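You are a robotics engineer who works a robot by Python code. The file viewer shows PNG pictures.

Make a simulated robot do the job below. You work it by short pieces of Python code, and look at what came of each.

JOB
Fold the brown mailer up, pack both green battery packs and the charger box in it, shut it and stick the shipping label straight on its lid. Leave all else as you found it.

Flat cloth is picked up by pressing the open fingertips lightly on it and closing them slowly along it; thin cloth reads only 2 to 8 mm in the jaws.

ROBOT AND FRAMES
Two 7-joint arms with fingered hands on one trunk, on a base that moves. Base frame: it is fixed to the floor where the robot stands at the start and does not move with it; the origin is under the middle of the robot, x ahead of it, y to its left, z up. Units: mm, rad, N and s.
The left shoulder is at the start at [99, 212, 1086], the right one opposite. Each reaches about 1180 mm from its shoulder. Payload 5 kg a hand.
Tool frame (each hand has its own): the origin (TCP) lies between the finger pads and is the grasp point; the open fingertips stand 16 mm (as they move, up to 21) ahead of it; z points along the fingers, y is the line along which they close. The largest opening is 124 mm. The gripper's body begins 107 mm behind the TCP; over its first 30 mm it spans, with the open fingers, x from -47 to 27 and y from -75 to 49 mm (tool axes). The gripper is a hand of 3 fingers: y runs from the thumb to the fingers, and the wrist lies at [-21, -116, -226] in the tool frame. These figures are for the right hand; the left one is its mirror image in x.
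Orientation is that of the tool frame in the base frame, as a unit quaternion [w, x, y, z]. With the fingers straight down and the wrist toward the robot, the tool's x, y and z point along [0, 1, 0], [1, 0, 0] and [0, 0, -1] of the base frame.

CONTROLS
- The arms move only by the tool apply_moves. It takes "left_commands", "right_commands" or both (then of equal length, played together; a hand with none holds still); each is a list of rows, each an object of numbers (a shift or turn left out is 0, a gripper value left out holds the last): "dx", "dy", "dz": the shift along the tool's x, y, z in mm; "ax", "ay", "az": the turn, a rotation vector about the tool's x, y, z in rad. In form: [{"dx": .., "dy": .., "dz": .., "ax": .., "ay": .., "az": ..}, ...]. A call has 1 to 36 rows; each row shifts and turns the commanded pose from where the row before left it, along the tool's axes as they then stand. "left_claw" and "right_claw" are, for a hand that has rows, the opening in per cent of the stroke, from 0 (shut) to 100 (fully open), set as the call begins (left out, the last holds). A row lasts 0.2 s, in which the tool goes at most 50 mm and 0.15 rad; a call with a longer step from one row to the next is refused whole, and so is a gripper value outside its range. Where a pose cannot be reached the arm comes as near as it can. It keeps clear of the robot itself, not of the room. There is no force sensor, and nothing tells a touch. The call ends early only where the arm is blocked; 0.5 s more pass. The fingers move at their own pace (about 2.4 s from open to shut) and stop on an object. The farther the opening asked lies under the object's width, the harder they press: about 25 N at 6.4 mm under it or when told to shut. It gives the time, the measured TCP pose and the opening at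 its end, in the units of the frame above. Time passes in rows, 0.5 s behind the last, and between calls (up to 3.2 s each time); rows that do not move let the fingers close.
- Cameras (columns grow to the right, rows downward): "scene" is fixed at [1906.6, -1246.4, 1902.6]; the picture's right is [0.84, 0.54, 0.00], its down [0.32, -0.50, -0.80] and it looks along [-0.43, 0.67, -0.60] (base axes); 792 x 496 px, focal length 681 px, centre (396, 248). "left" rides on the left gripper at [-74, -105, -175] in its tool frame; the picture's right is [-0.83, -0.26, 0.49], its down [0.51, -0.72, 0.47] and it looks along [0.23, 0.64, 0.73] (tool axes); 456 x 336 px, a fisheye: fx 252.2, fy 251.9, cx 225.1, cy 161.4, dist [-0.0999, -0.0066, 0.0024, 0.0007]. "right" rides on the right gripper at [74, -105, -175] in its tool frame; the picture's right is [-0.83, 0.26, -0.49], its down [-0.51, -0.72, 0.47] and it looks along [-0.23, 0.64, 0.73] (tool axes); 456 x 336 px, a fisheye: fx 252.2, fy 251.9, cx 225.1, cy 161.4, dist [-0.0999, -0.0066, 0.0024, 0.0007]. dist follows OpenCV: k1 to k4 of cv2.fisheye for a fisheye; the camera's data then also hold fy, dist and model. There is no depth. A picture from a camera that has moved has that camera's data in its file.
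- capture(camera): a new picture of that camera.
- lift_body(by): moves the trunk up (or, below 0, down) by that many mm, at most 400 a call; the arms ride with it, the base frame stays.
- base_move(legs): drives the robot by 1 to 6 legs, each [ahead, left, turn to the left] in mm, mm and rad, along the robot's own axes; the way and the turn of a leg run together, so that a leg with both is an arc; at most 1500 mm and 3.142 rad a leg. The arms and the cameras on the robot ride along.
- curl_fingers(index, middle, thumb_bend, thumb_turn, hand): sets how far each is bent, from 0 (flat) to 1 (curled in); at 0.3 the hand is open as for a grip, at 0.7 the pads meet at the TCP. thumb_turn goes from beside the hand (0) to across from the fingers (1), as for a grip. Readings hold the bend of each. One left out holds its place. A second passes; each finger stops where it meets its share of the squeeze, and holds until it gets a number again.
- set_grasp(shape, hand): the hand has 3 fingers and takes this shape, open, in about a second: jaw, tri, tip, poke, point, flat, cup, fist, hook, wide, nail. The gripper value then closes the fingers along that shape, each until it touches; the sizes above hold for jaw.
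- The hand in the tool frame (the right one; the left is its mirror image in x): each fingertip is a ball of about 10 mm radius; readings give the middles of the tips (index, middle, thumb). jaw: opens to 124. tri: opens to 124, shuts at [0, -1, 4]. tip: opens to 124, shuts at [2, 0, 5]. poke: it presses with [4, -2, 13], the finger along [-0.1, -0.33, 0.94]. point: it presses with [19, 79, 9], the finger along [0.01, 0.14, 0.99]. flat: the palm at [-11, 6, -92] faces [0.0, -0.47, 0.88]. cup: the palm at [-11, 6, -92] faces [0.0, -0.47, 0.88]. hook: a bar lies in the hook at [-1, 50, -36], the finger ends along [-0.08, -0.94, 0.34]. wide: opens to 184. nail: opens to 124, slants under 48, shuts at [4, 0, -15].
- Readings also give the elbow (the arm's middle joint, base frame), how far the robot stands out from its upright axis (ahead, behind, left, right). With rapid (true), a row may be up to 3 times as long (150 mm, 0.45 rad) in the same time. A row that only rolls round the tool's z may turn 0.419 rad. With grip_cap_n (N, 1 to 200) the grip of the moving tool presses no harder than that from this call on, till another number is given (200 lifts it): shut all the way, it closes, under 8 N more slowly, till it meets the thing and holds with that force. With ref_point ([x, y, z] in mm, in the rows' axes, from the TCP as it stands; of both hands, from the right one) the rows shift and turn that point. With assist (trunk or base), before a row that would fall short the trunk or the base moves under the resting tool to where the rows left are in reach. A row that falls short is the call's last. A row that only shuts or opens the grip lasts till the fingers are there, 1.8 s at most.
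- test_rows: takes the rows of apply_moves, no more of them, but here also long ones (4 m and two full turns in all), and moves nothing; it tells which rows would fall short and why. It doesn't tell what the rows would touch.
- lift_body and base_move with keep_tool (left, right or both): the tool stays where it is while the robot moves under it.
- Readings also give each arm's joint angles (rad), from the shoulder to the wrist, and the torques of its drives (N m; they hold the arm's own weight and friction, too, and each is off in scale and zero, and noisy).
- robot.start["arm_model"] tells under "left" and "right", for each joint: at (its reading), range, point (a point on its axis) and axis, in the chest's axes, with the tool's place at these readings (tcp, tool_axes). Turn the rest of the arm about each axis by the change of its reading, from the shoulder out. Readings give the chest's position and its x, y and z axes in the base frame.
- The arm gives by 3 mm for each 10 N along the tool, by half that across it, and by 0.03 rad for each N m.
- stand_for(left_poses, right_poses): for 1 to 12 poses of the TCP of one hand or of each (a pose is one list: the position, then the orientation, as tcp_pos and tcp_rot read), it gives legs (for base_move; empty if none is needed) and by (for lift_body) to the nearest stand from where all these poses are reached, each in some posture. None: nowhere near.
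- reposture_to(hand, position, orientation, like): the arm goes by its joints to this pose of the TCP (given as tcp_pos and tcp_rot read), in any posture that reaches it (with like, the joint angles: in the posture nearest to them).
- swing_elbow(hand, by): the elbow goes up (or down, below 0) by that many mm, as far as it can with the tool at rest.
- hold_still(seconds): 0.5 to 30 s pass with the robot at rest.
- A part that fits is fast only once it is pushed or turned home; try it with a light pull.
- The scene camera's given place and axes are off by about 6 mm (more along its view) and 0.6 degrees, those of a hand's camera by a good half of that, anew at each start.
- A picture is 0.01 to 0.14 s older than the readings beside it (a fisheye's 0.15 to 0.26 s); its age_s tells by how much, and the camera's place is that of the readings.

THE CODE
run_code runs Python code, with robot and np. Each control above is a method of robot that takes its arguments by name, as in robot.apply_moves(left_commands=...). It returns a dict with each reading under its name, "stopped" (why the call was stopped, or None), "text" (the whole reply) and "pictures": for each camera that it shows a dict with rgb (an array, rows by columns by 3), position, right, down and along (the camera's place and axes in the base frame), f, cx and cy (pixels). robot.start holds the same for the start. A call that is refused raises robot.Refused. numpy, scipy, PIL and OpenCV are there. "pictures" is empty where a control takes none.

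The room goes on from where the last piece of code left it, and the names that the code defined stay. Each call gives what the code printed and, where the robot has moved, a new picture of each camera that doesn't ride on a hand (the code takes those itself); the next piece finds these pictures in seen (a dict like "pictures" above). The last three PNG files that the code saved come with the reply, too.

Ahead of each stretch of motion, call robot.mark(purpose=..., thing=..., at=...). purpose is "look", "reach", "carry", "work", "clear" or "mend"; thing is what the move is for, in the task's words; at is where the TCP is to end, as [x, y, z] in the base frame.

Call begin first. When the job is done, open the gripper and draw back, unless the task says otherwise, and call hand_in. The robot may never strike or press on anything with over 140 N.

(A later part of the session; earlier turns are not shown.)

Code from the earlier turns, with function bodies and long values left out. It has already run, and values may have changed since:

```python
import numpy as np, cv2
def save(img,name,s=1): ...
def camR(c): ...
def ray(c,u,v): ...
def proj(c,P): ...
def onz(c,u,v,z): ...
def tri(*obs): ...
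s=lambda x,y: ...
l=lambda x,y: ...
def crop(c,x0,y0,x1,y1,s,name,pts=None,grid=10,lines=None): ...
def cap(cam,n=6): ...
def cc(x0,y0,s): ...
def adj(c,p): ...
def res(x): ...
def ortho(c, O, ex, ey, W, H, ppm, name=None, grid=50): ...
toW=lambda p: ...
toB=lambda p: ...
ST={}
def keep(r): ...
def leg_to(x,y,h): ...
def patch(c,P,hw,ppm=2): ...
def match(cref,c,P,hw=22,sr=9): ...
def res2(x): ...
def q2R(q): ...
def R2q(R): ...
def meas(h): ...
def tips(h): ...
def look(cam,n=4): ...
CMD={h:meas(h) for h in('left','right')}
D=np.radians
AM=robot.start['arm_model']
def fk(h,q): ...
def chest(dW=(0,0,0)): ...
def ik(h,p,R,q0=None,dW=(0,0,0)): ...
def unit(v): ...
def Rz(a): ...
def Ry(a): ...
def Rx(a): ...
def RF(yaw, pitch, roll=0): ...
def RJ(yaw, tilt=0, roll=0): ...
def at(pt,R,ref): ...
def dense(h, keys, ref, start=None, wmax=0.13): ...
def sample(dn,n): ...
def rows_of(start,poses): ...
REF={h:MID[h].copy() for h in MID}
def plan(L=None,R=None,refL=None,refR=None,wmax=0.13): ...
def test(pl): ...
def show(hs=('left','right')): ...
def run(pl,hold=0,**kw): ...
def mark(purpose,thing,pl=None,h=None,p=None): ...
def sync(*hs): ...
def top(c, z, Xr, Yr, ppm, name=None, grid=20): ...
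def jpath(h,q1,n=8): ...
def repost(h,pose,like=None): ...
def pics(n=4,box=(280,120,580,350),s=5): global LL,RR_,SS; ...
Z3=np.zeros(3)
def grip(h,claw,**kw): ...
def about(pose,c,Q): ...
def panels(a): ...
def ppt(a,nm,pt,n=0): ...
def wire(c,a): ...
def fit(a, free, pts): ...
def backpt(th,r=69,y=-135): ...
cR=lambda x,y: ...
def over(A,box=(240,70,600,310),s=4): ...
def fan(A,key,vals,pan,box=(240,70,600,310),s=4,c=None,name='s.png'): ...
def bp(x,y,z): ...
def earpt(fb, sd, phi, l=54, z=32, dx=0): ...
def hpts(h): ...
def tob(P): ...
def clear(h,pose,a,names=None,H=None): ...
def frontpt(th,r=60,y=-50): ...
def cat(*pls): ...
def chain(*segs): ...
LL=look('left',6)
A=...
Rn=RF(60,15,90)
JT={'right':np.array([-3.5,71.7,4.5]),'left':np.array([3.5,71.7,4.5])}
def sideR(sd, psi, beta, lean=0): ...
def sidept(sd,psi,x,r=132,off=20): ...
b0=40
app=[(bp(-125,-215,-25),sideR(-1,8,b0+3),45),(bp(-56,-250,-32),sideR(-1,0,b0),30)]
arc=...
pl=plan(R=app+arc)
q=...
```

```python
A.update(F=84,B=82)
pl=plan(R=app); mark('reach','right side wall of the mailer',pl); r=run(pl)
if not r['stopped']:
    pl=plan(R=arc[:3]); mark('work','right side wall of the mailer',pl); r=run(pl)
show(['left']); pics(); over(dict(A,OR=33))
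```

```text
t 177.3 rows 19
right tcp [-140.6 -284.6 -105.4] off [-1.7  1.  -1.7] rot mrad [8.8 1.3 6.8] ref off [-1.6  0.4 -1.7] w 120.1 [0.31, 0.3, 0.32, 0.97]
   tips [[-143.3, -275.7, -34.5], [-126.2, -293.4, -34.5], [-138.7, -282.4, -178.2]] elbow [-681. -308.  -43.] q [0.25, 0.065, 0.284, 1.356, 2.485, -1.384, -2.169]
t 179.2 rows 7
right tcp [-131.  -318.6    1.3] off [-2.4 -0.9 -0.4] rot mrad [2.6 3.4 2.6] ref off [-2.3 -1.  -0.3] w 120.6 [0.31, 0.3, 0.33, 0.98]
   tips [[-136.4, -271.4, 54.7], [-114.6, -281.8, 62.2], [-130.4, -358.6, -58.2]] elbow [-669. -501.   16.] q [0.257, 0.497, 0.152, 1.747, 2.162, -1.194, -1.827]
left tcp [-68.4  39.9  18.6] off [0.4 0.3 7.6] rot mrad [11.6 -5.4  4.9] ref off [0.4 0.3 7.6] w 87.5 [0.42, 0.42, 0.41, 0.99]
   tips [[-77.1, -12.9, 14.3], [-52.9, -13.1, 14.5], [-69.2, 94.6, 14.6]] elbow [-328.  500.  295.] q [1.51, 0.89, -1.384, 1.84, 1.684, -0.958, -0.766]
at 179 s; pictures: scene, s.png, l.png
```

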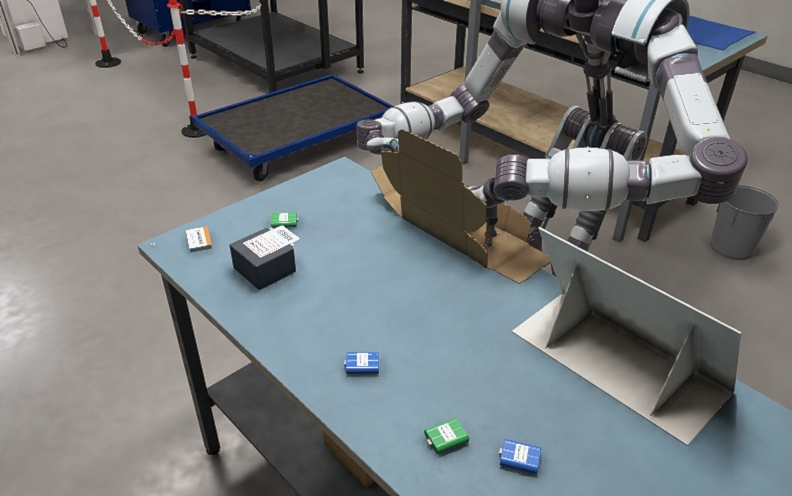

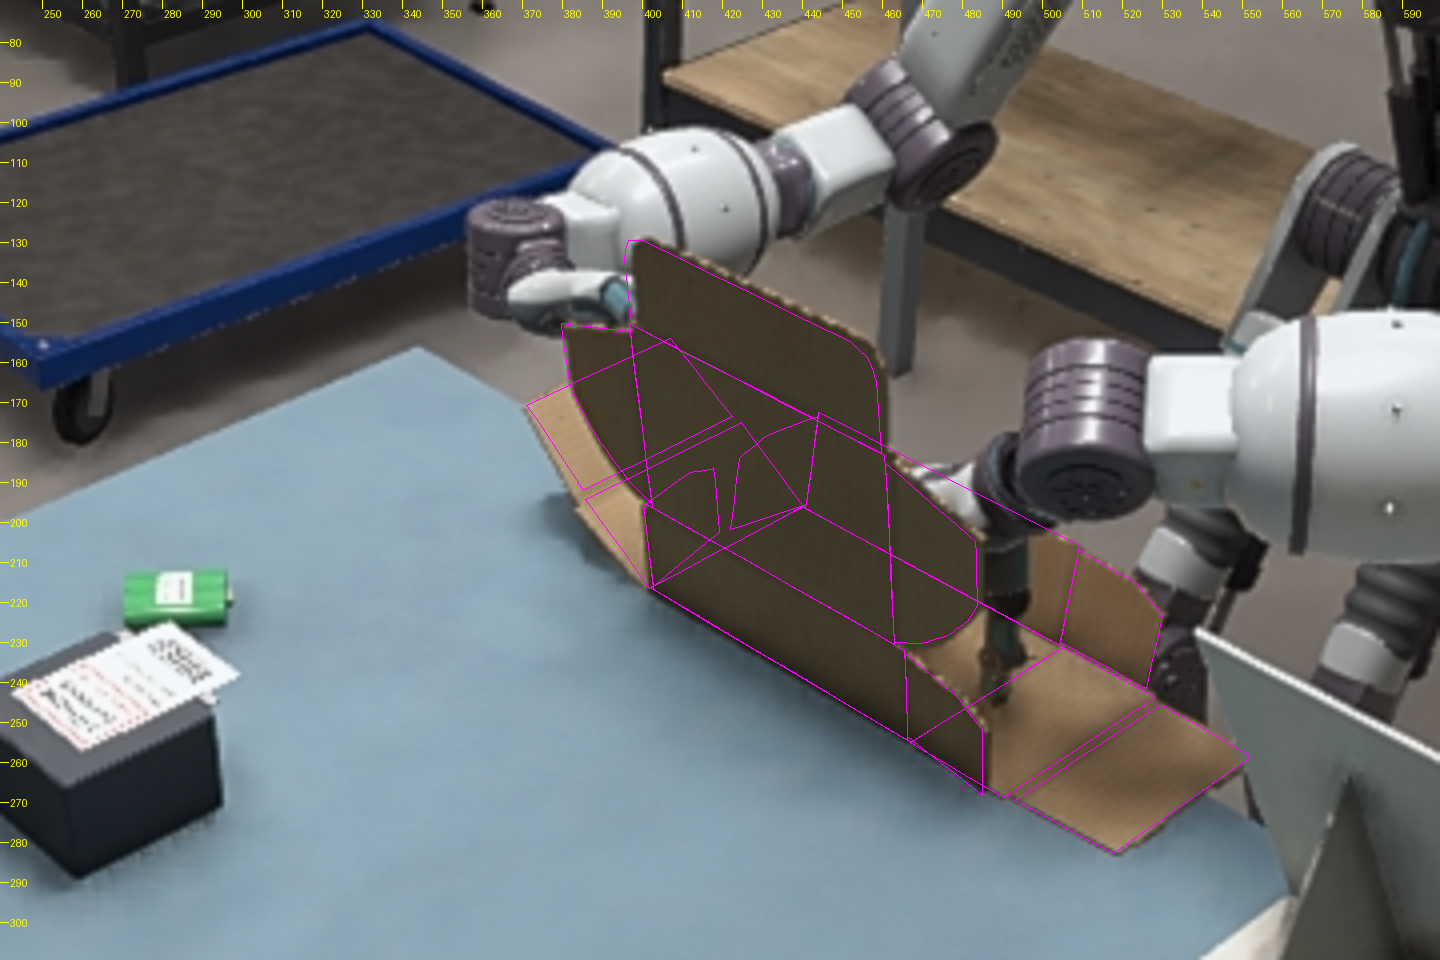

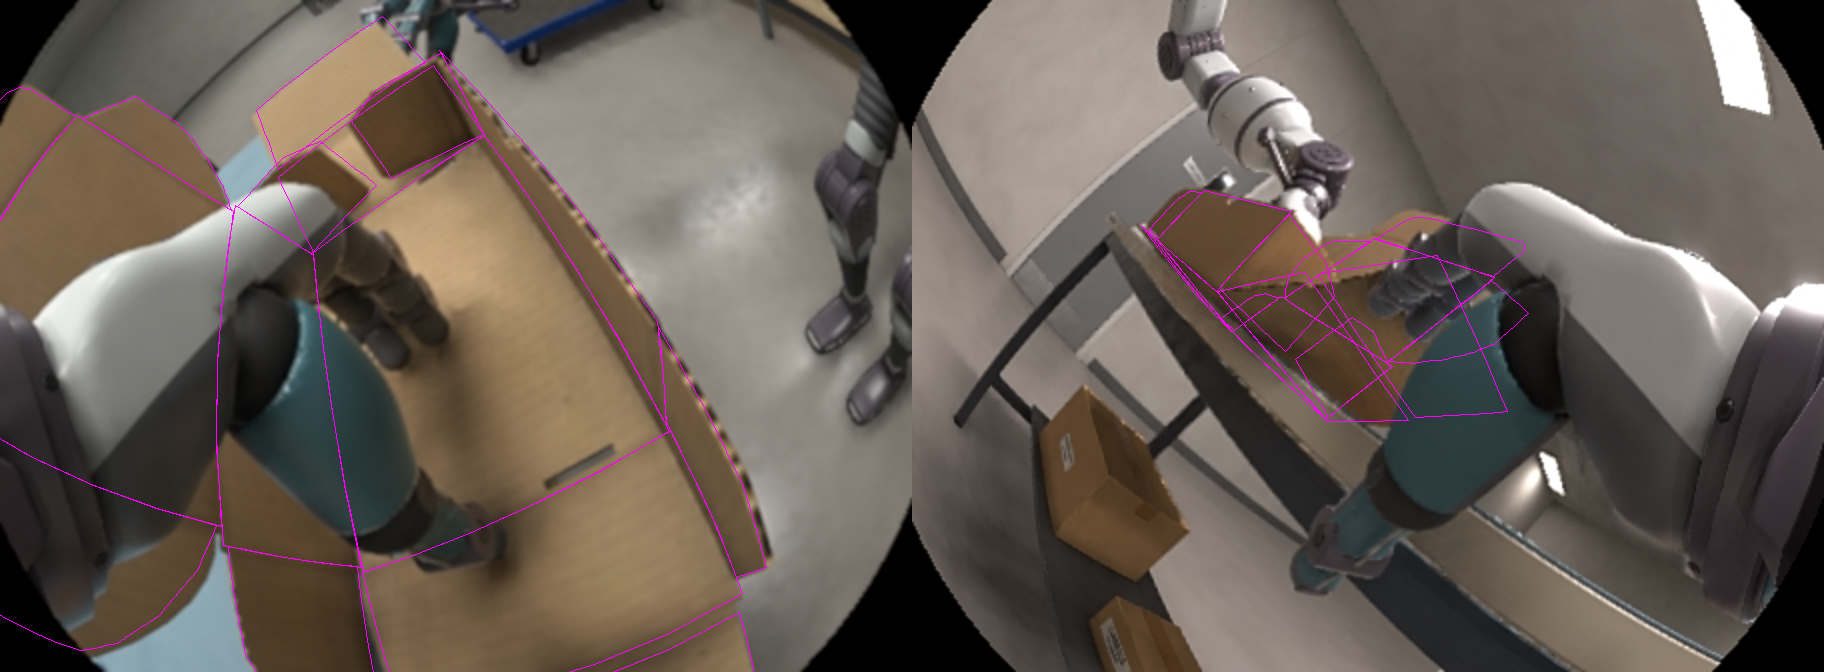

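```python
Rs=sideR(-1,90,90)
pl=plan(R=arc[3:]+[(bp(3,-116,131),Rs,15)]); mark('work','right side wall of the mailer',pl); r=run(pl)
show(['left']); pics(); over(dict(A,OR=88,IR=25))
```

```text
t 181.9 rows 11
right tcp [ -79.8 -224.6  135.2] off [-2.2 -1.5 -0.3] rot mrad [-1.9  4.   3.2] ref off [-2.4 -1.5 -0.5] w 117.3 [0.31, 0.3, 0.33, 0.97]
   tips [[-89.1, -153.8, 131.1], [-64.7, -152.6, 130.4], [-79.7, -296.3, 133.9]] elbow [-382. -582.  180.] q [1.133, 0.737, -0.586, 1.901, 1.543, -1.571, -0.738]
left tcp [-68.3  40.3  18.1] off [0.5 0.7 7.1] rot mrad [14.1 -2.2  4.8] ref off [0.5 0.7 7.1] w 85.7 [0.42, 0.42, 0.43, 0.99]
   tips [[-77.1, -12.5, 13.7], [-53.4, -13.0, 14.4], [-68.9, 94.5, 14.5]] elbow [-329.  495.  294.] q [1.513, 0.89, -1.384, 1.84, 1.682, -0.962, -0.764]
at 182 s; pictures: scene, s.png, l.png
```

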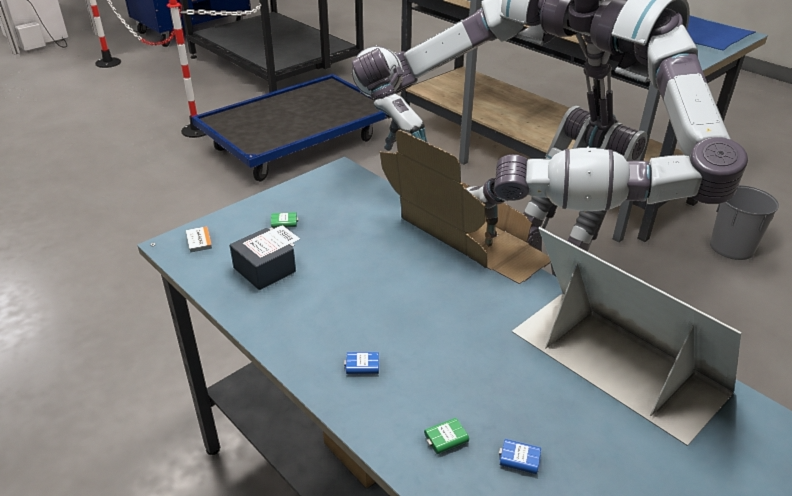

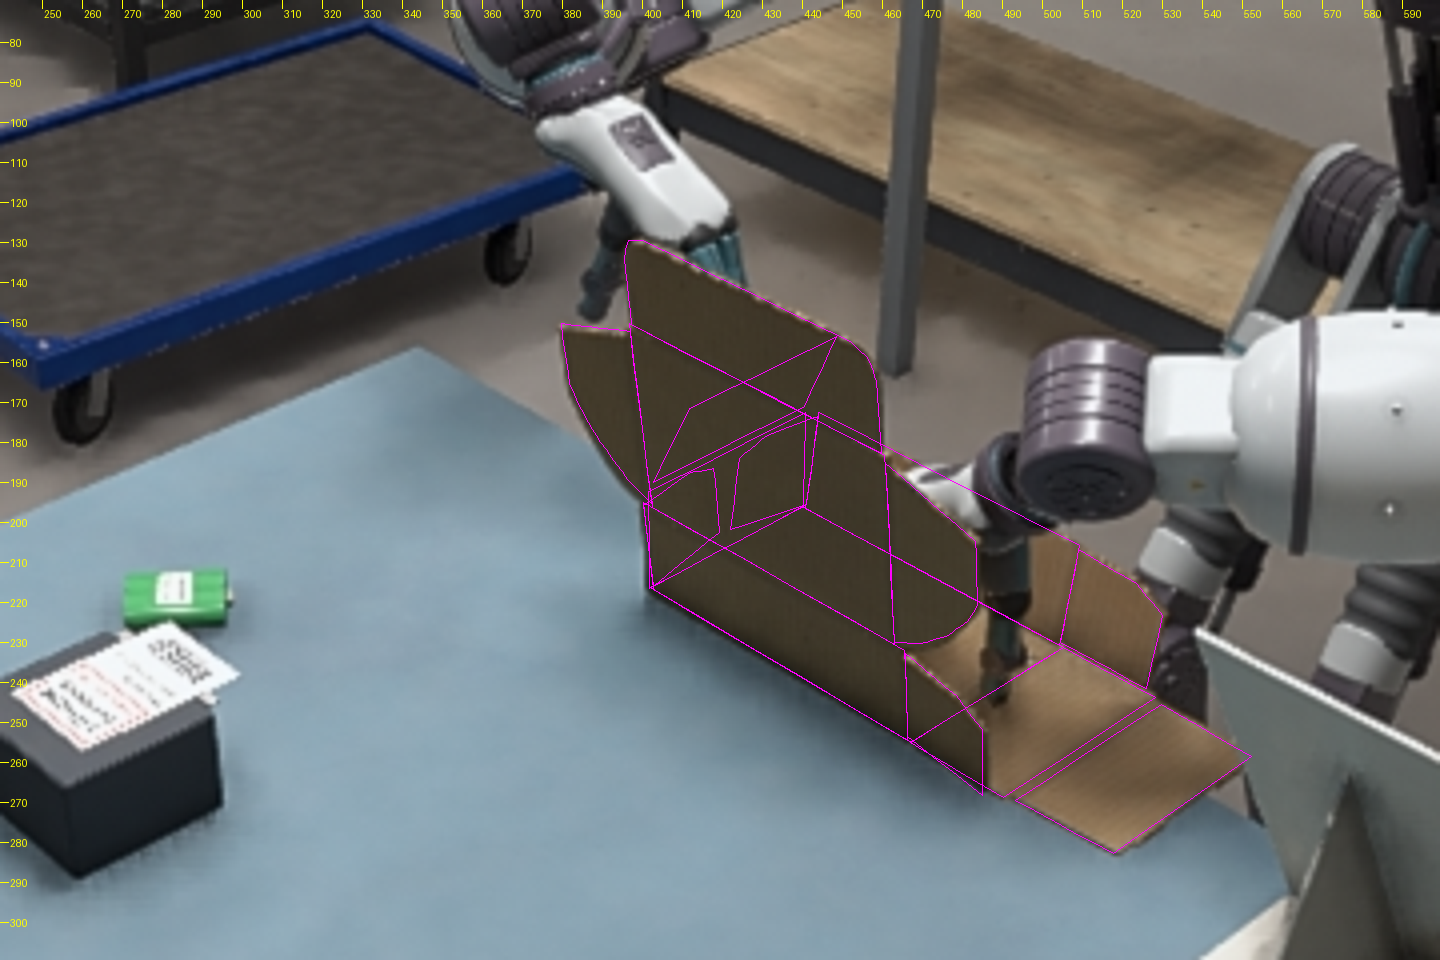

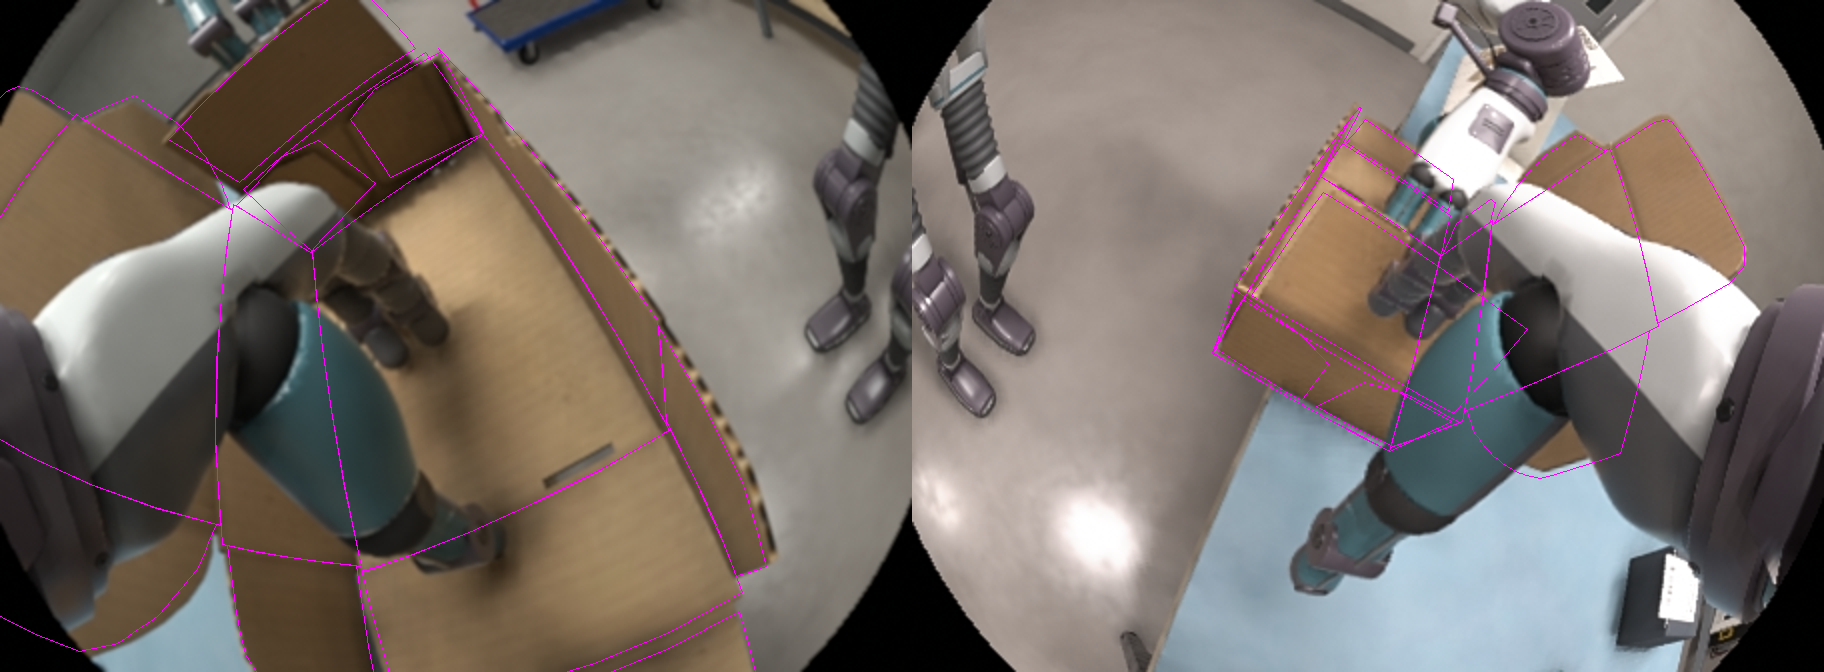

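```python
def rollpt(sd,al,r=52,x=2,off=11.5):
    t=D(al); return bp(x,sd*(118-r*np.sin(t)+off*np.cos(t)),80+r*np.cos(t)+off*np.sin(t))
ks=[(rollpt(-1,a),Rs,14) for a in (45,70,95,115)]
print([tob(k[0]).round() for k in ks])
pl=plan(R=ks); mark('work','inner right side wall of the mailer',pl); r=run(pl)
show(['left']); pics(); over(dict(A,OR=90,IR=115))
```

```text
[array([  2., -89., 125.]), array([  2., -73., 109.]), array([  2., -65.,  87.]), array([  2., -66.,  68.])]
t 184.3 rows 7
right tcp [ -81.8 -172.5   74.9] off [-3.3  0.6  2. ] rot mrad [16.5  4.9  2. ] ref off [-3.4  0.7  3.1] w 121.3 [0.31, 0.28, 0.3, 0.97]
   tips [[-91.2, -100.4, 73.2], [-67.3, -97.5, 72.2], [-80.6, -246.1, 71.6]] elbow [-381. -554.  146.] q [1.075, 0.667, -0.653, 1.883, 1.44, -1.487, -0.744]
left tcp [-69.8  38.5  18.5] off [-1.  -1.1  7.5] rot mrad [10.1 -4.1  6.4] ref off [-1.  -1.1  7.5] w 84.2 [0.42, 0.42, 0.44, 0.99]
   tips [[-78.5, -14.3, 14.3], [-53.7, -14.4, 14.1], [-70.4, 92.6, 14.7]] elbow [-329.  496.  295.] q [1.51, 0.89, -1.384, 1.84, 1.684, -0.958, -0.768]
at 184 s; pictures: scene, s.png, l.png
```

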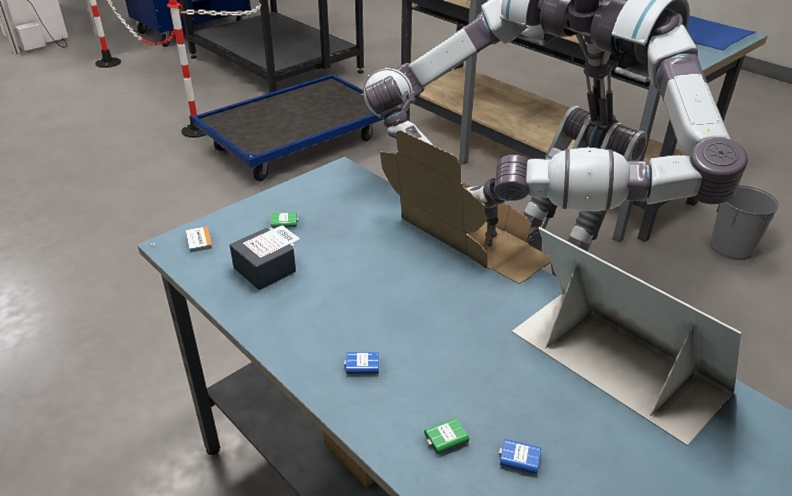

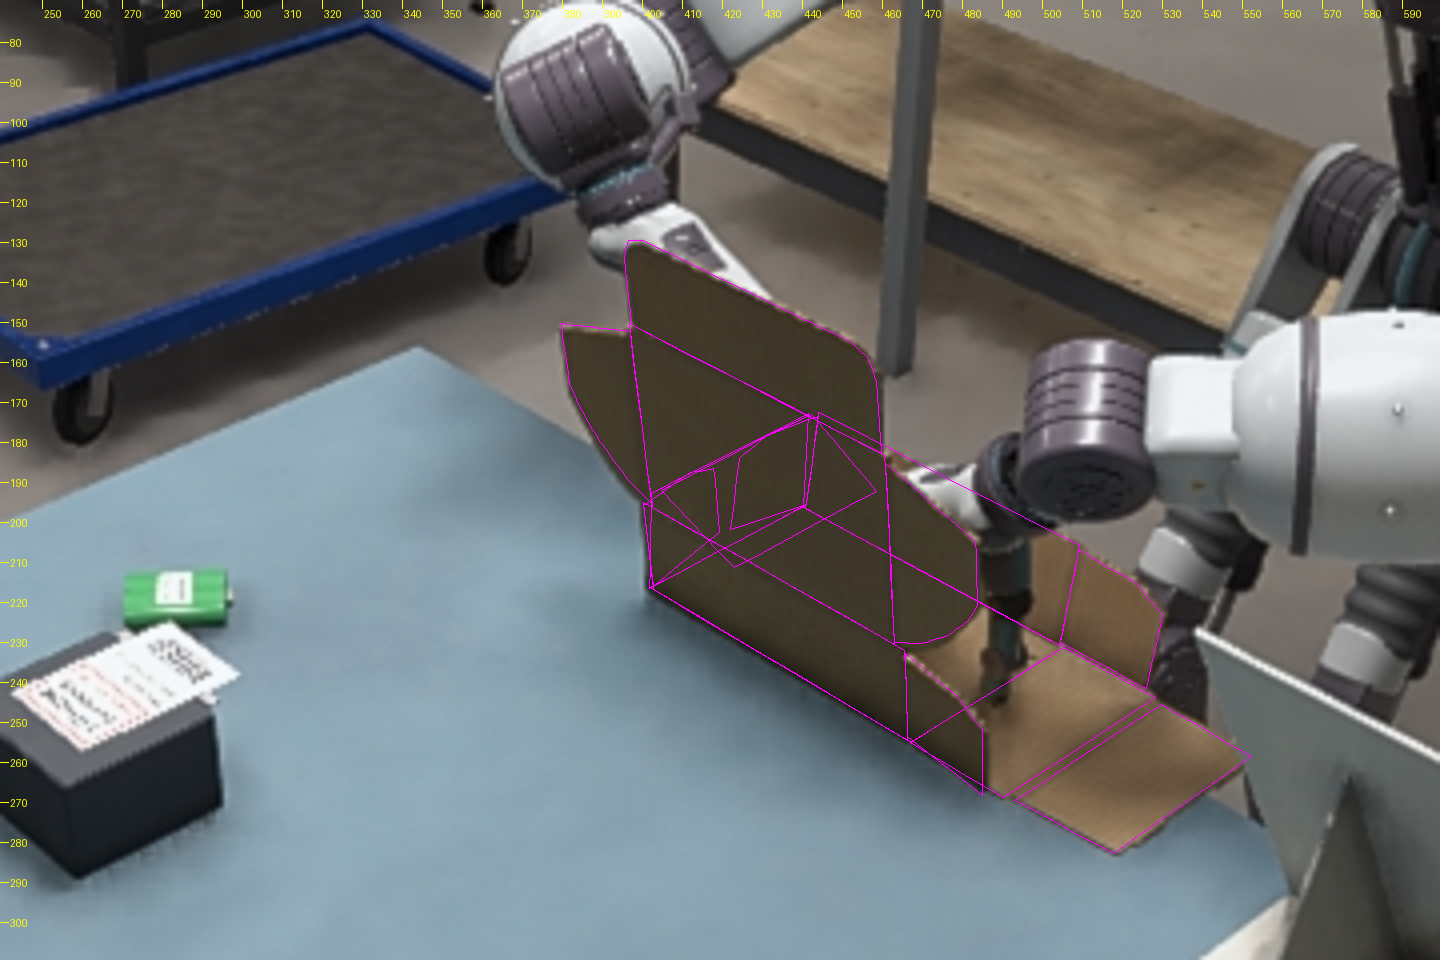

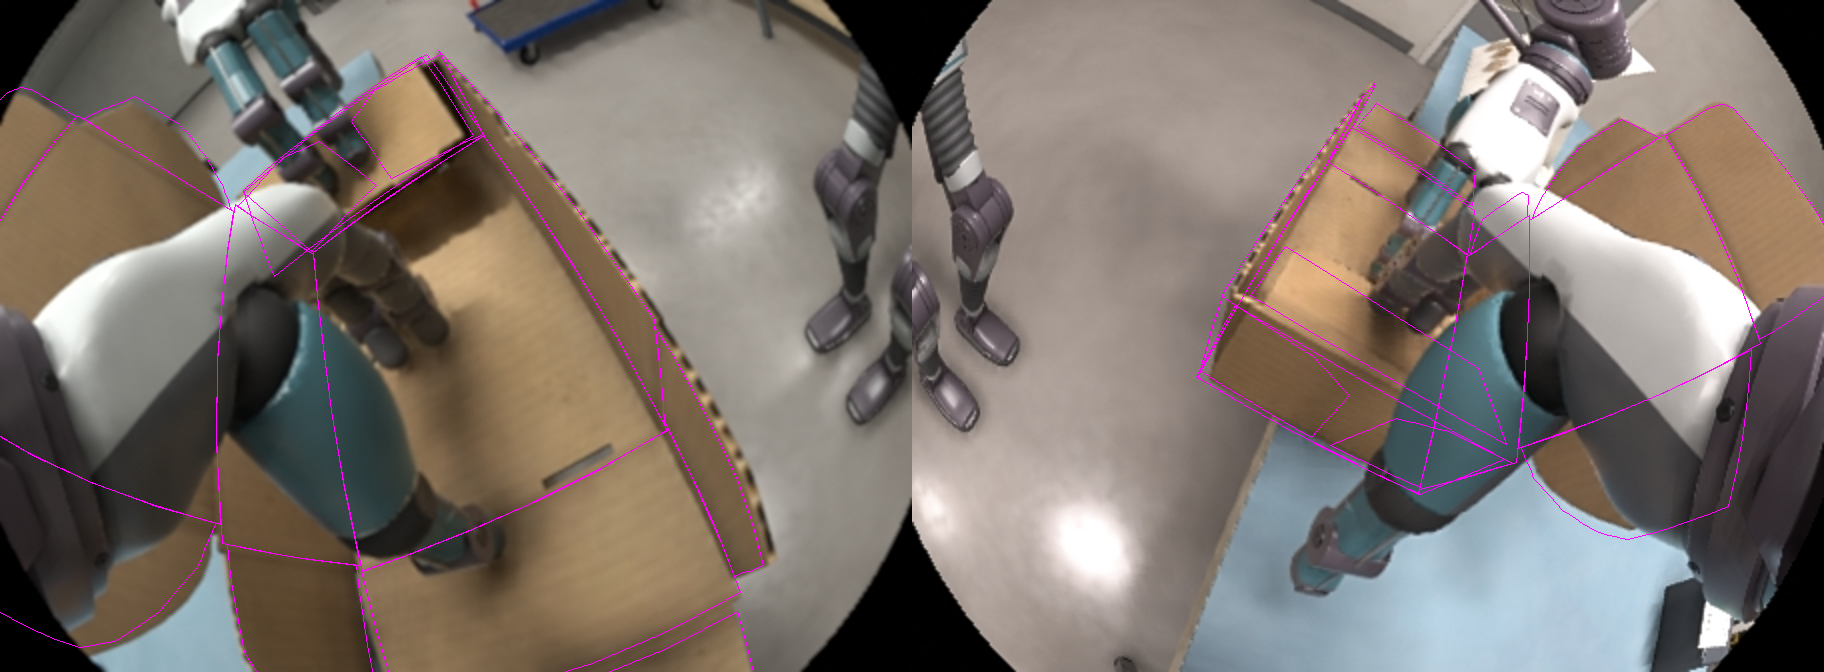

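```python
REF['right']=Z3
print(tob(CMD['right'][0]))
pl=plan(R=[(bp(1,-121,59),Rs,5.5),(bp(1,-117,50),Rs,5),(bp(1,-117,38),Rs,3.5)])
mark('work','inner right side wall of the mailer',pl); r=run(pl,hold=4,right_claw=0)
show(['left']); pics(); over(dict(A,OR=90,IR=180)); crop(LL,130,10,270,140,7,'c.png')
```

```text
[  -1.5 -137.7   72.9]
t 187.6 rows 14
right tcp [ -79.2 -153.3   38.3] off [-3.1 -0.8  0.3] rot mrad [5.3 3.5 0.4] ref off [-3.1 -0.8  0.3] w 91.8 [0.34, 0.34, 0.46, 0.99]
   tips [[-87.6, -88.2, 34.1], [-63.9, -87.0, 34.1], [-79.9, -196.3, 34.1]] elbow [-385. -541.  131.] q [1.052, 0.632, -0.693, 1.855, 1.382, -1.452, -0.757]
left tcp [-69.8  38.2  19. ] off [-1.  -1.4  8. ] rot mrad [14.5 -5.   3.6] ref off [-1.  -1.4  8. ] w 89.3 [0.42, 0.42, 0.4, 0.99]
   tips [[-78.6, -14.6, 14.6], [-53.6, -14.2, 14.4], [-70.5, 91.7, 14.4]] elbow [-330.  499.  295.] q [1.513, 0.888, -1.384, 1.84, 1.682, -0.963, -0.766]
at 188 s; pictures: scene, s.png, l.png, c.png
```

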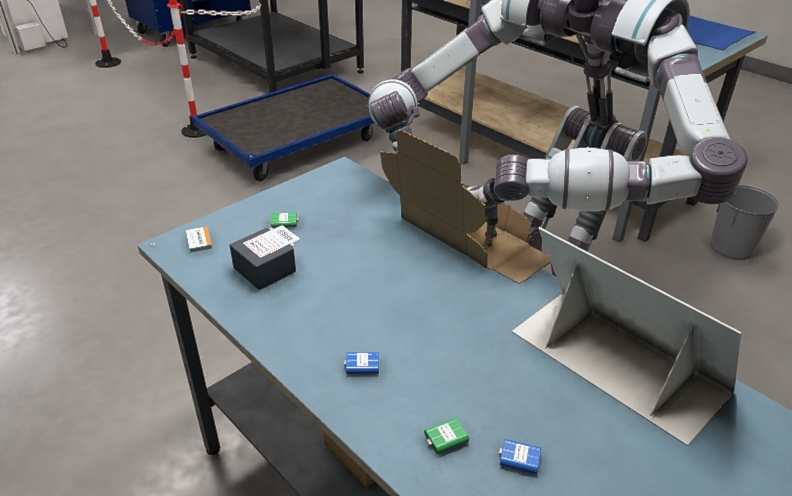

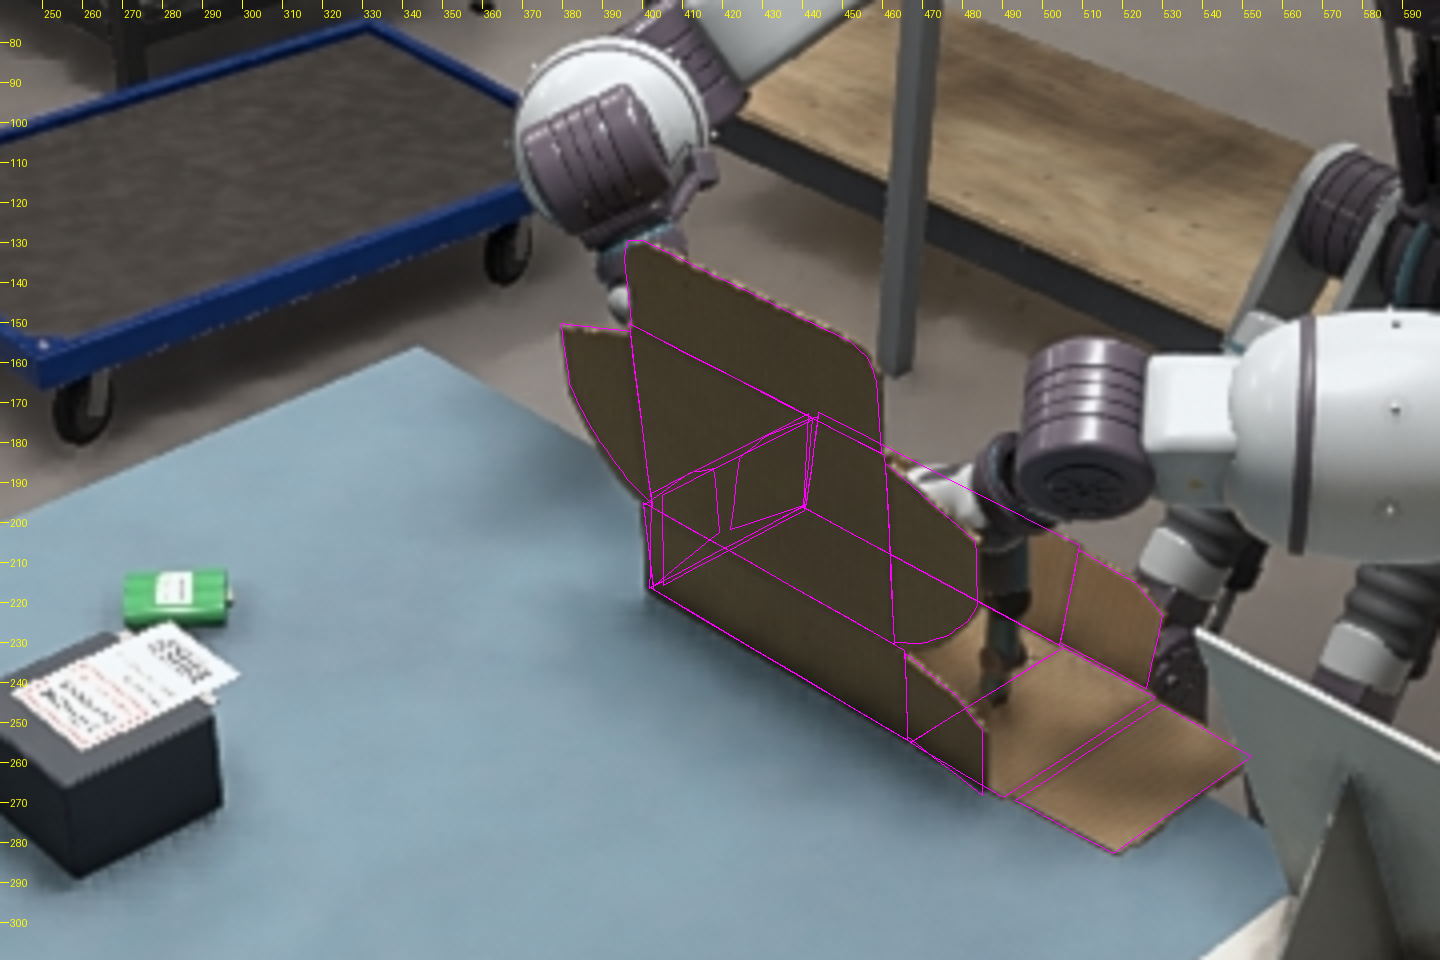

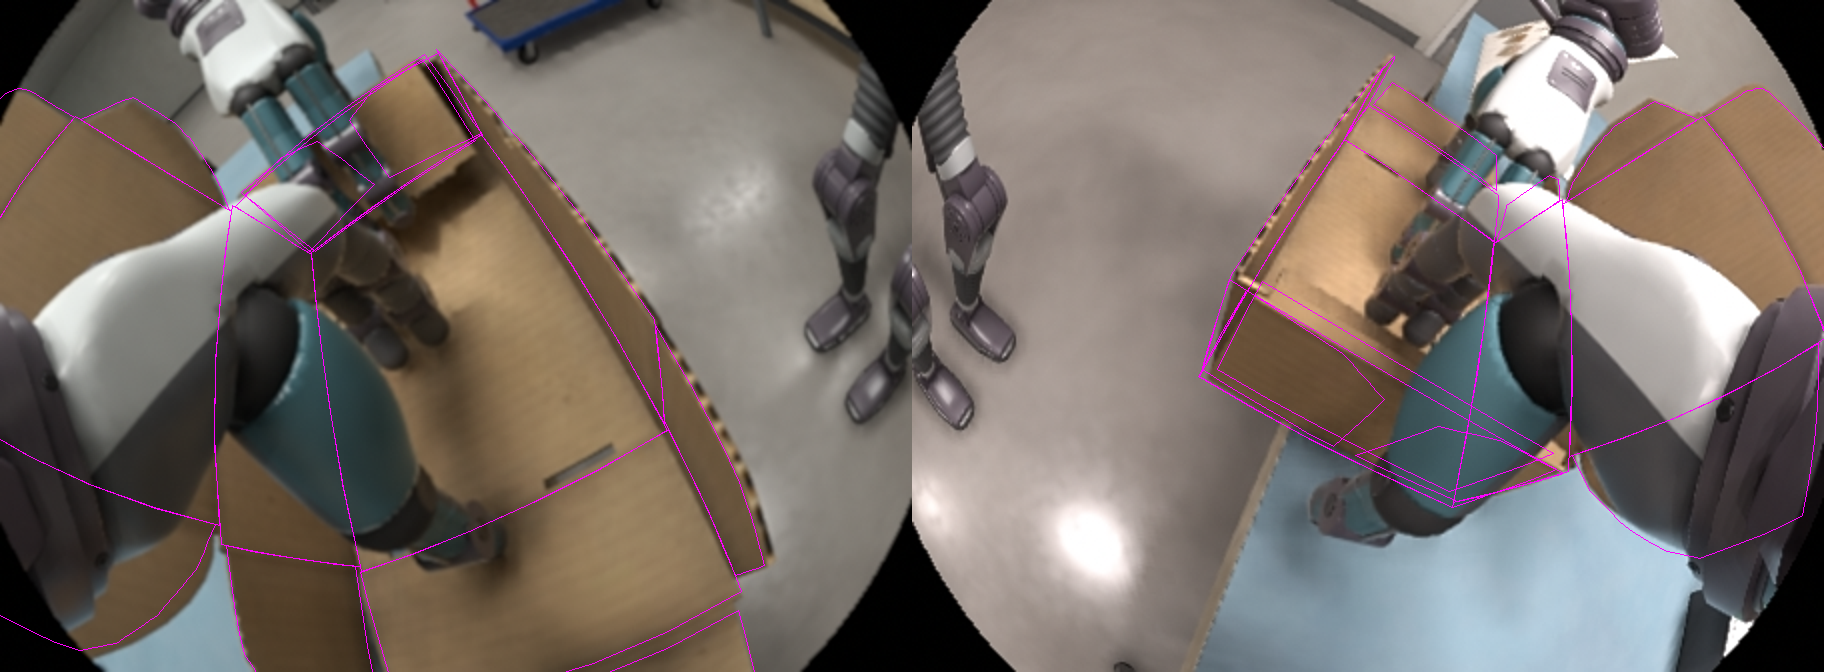

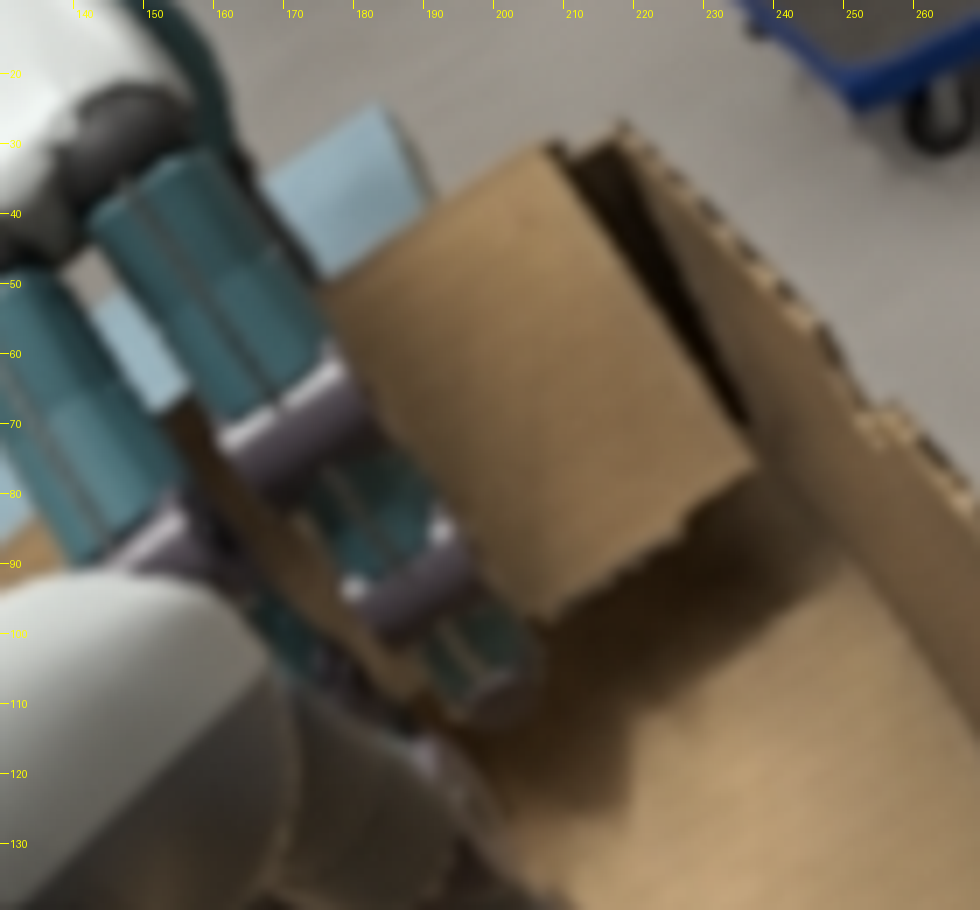

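```python
keep(robot.capture(camera='left')); print(ST['time_s']); show(['right']); print([tob(t).round(1) for t in tips('right')])
pics(); crop(LL,130,10,270,140,7,'c.png')
```

```text
187.6
right tcp [ -79.2 -153.3   38.3] off [-3.1 -0.8  0.3] rot mrad [5.3 3.5 0.4] ref off [-3.1 -0.8  0.3] w 91.8 [0.34, 0.34, 0.46, 0.99]
   tips [[-87.6, -88.2, 34.1], [-63.9, -87.0, 34.1], [-79.9, -196.3, 34.1]] elbow [-385. -541.  131.] q [1.052, 0.632, -0.693, 1.855, 1.382, -1.452, -0.757]
[array([-10.6, -52.8,  34.1]), array([ 13.1, -51.6,  34.1]), array([  -2.8, -160.9,   34.1])]
at 190 s; pictures: l.png, s.png, c.png
```

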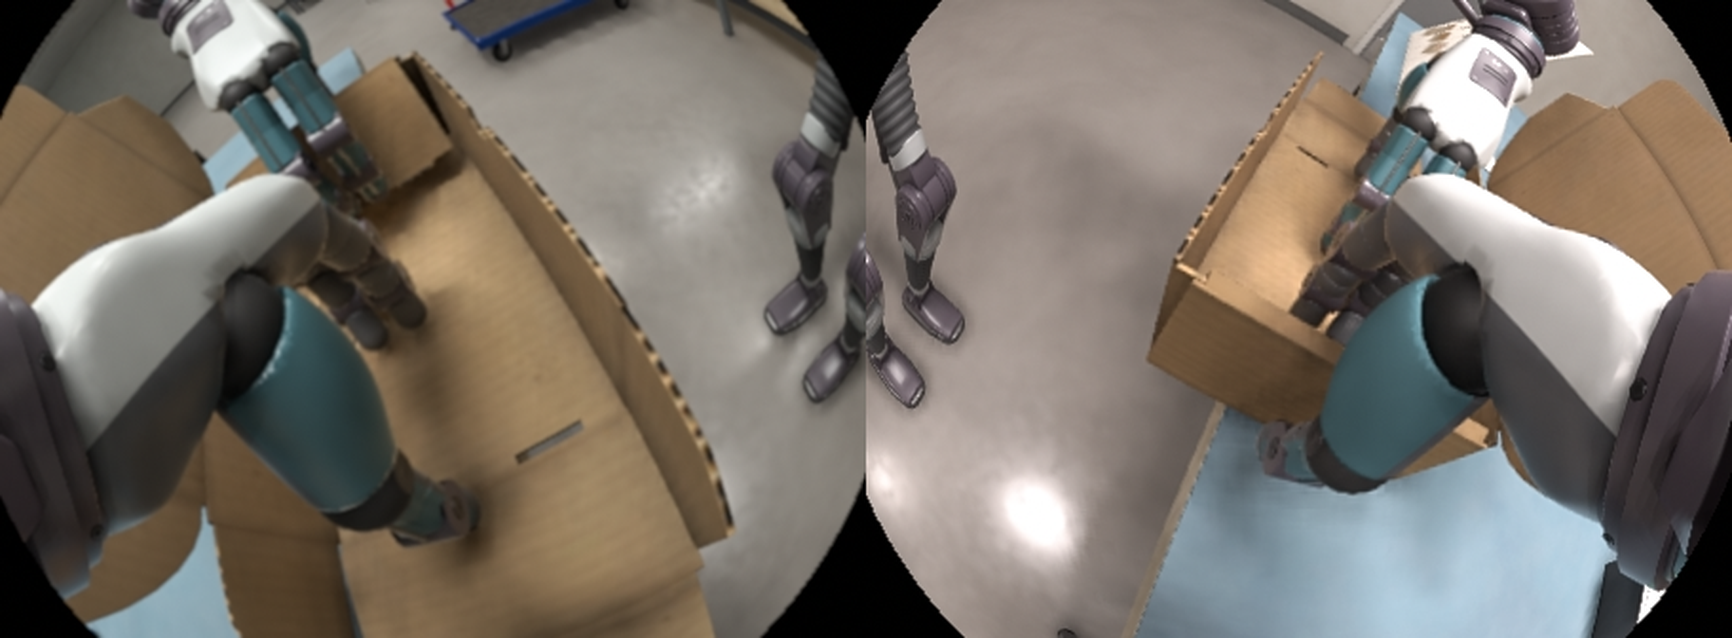

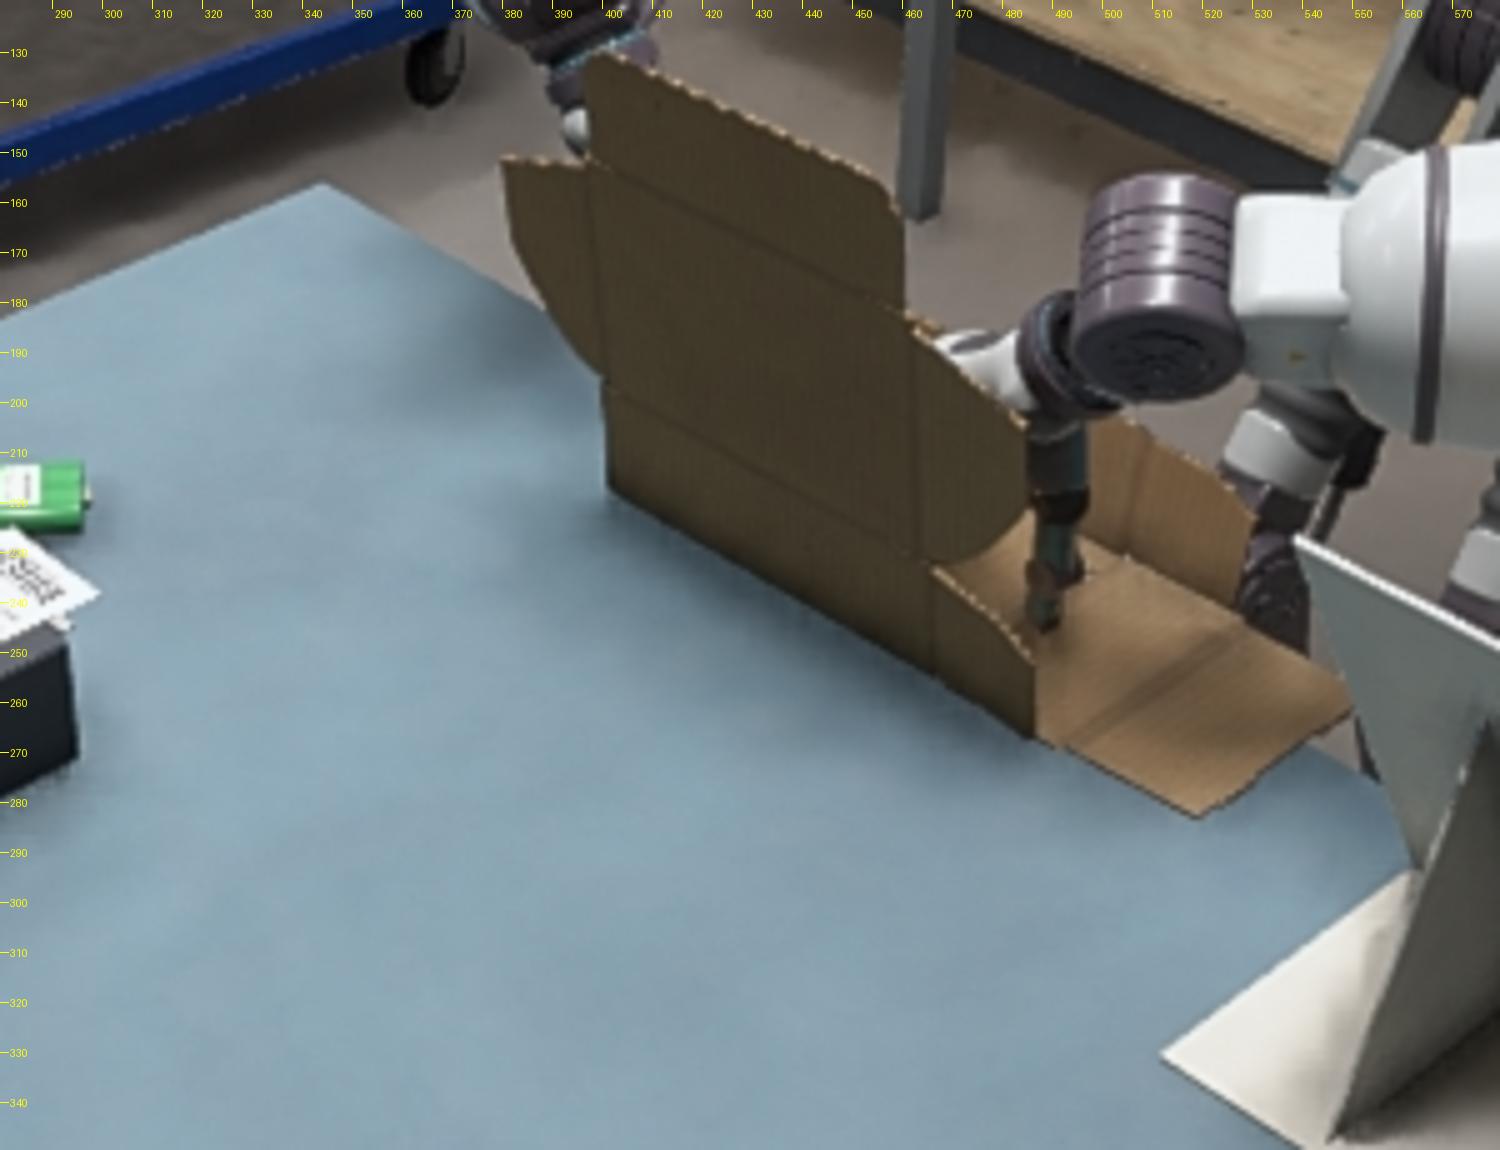

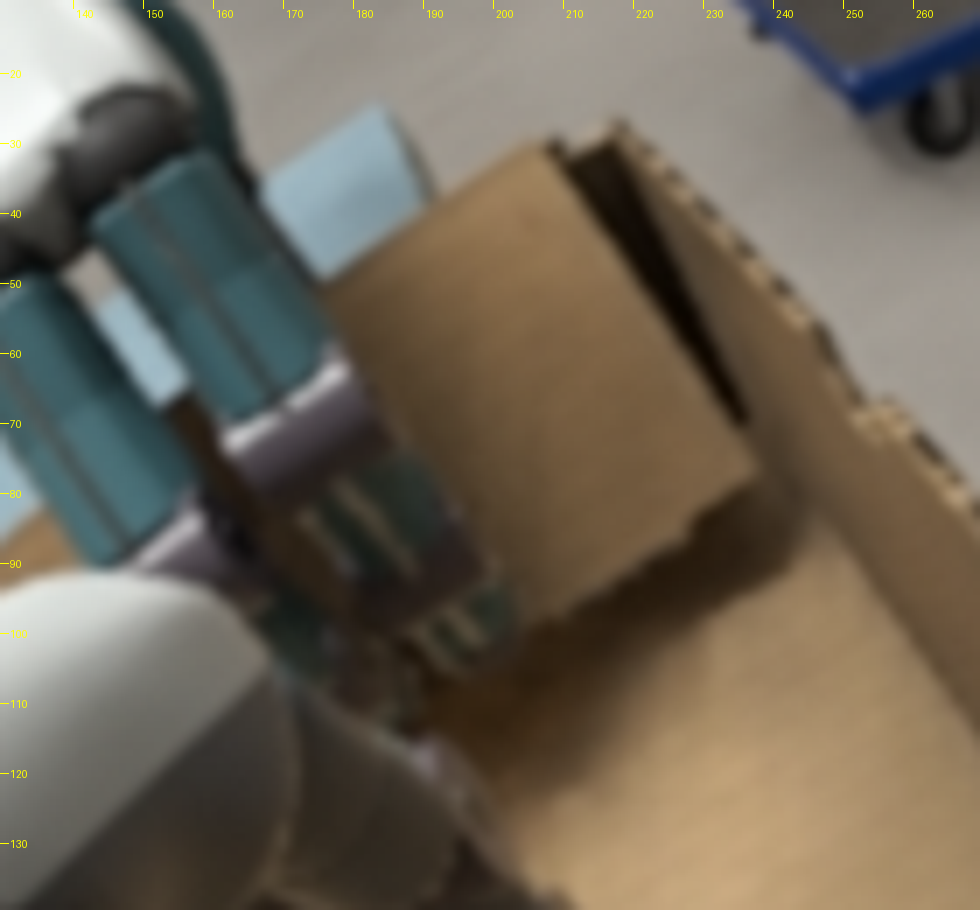

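```python
keep(robot.hold_still(seconds=1)); print(ST['time_s']); show(['right']); print([tob(t).round(1) for t in tips('right')])
pics(); crop(LL,130,10,270,140,7,'c.png')
```

```text
193.5
right tcp [ -79.5 -152.3   37.8] off [-3.4  0.1 -0.2] rot mrad [2.5 3.2 2. ] ref off [-3.4  0.1 -0.2] w 57.7 [0.45, 0.45, 0.6, 1.0]
   tips [[-88.3, -104.3, 33.2], [-63.7, -103.2, 33.2], [-79.9, -175.8, 35.3]] elbow [-383. -542.  134.] q [1.052, 0.63, -0.693, 1.854, 1.381, -1.452, -0.757]
[array([-11.3, -68.9,  33.2]), array([ 13.3, -67.8,  33.2]), array([  -2.8, -140.4,   35.3])]
at 194 s; pictures: scene, l.png, s.png, c.png
```

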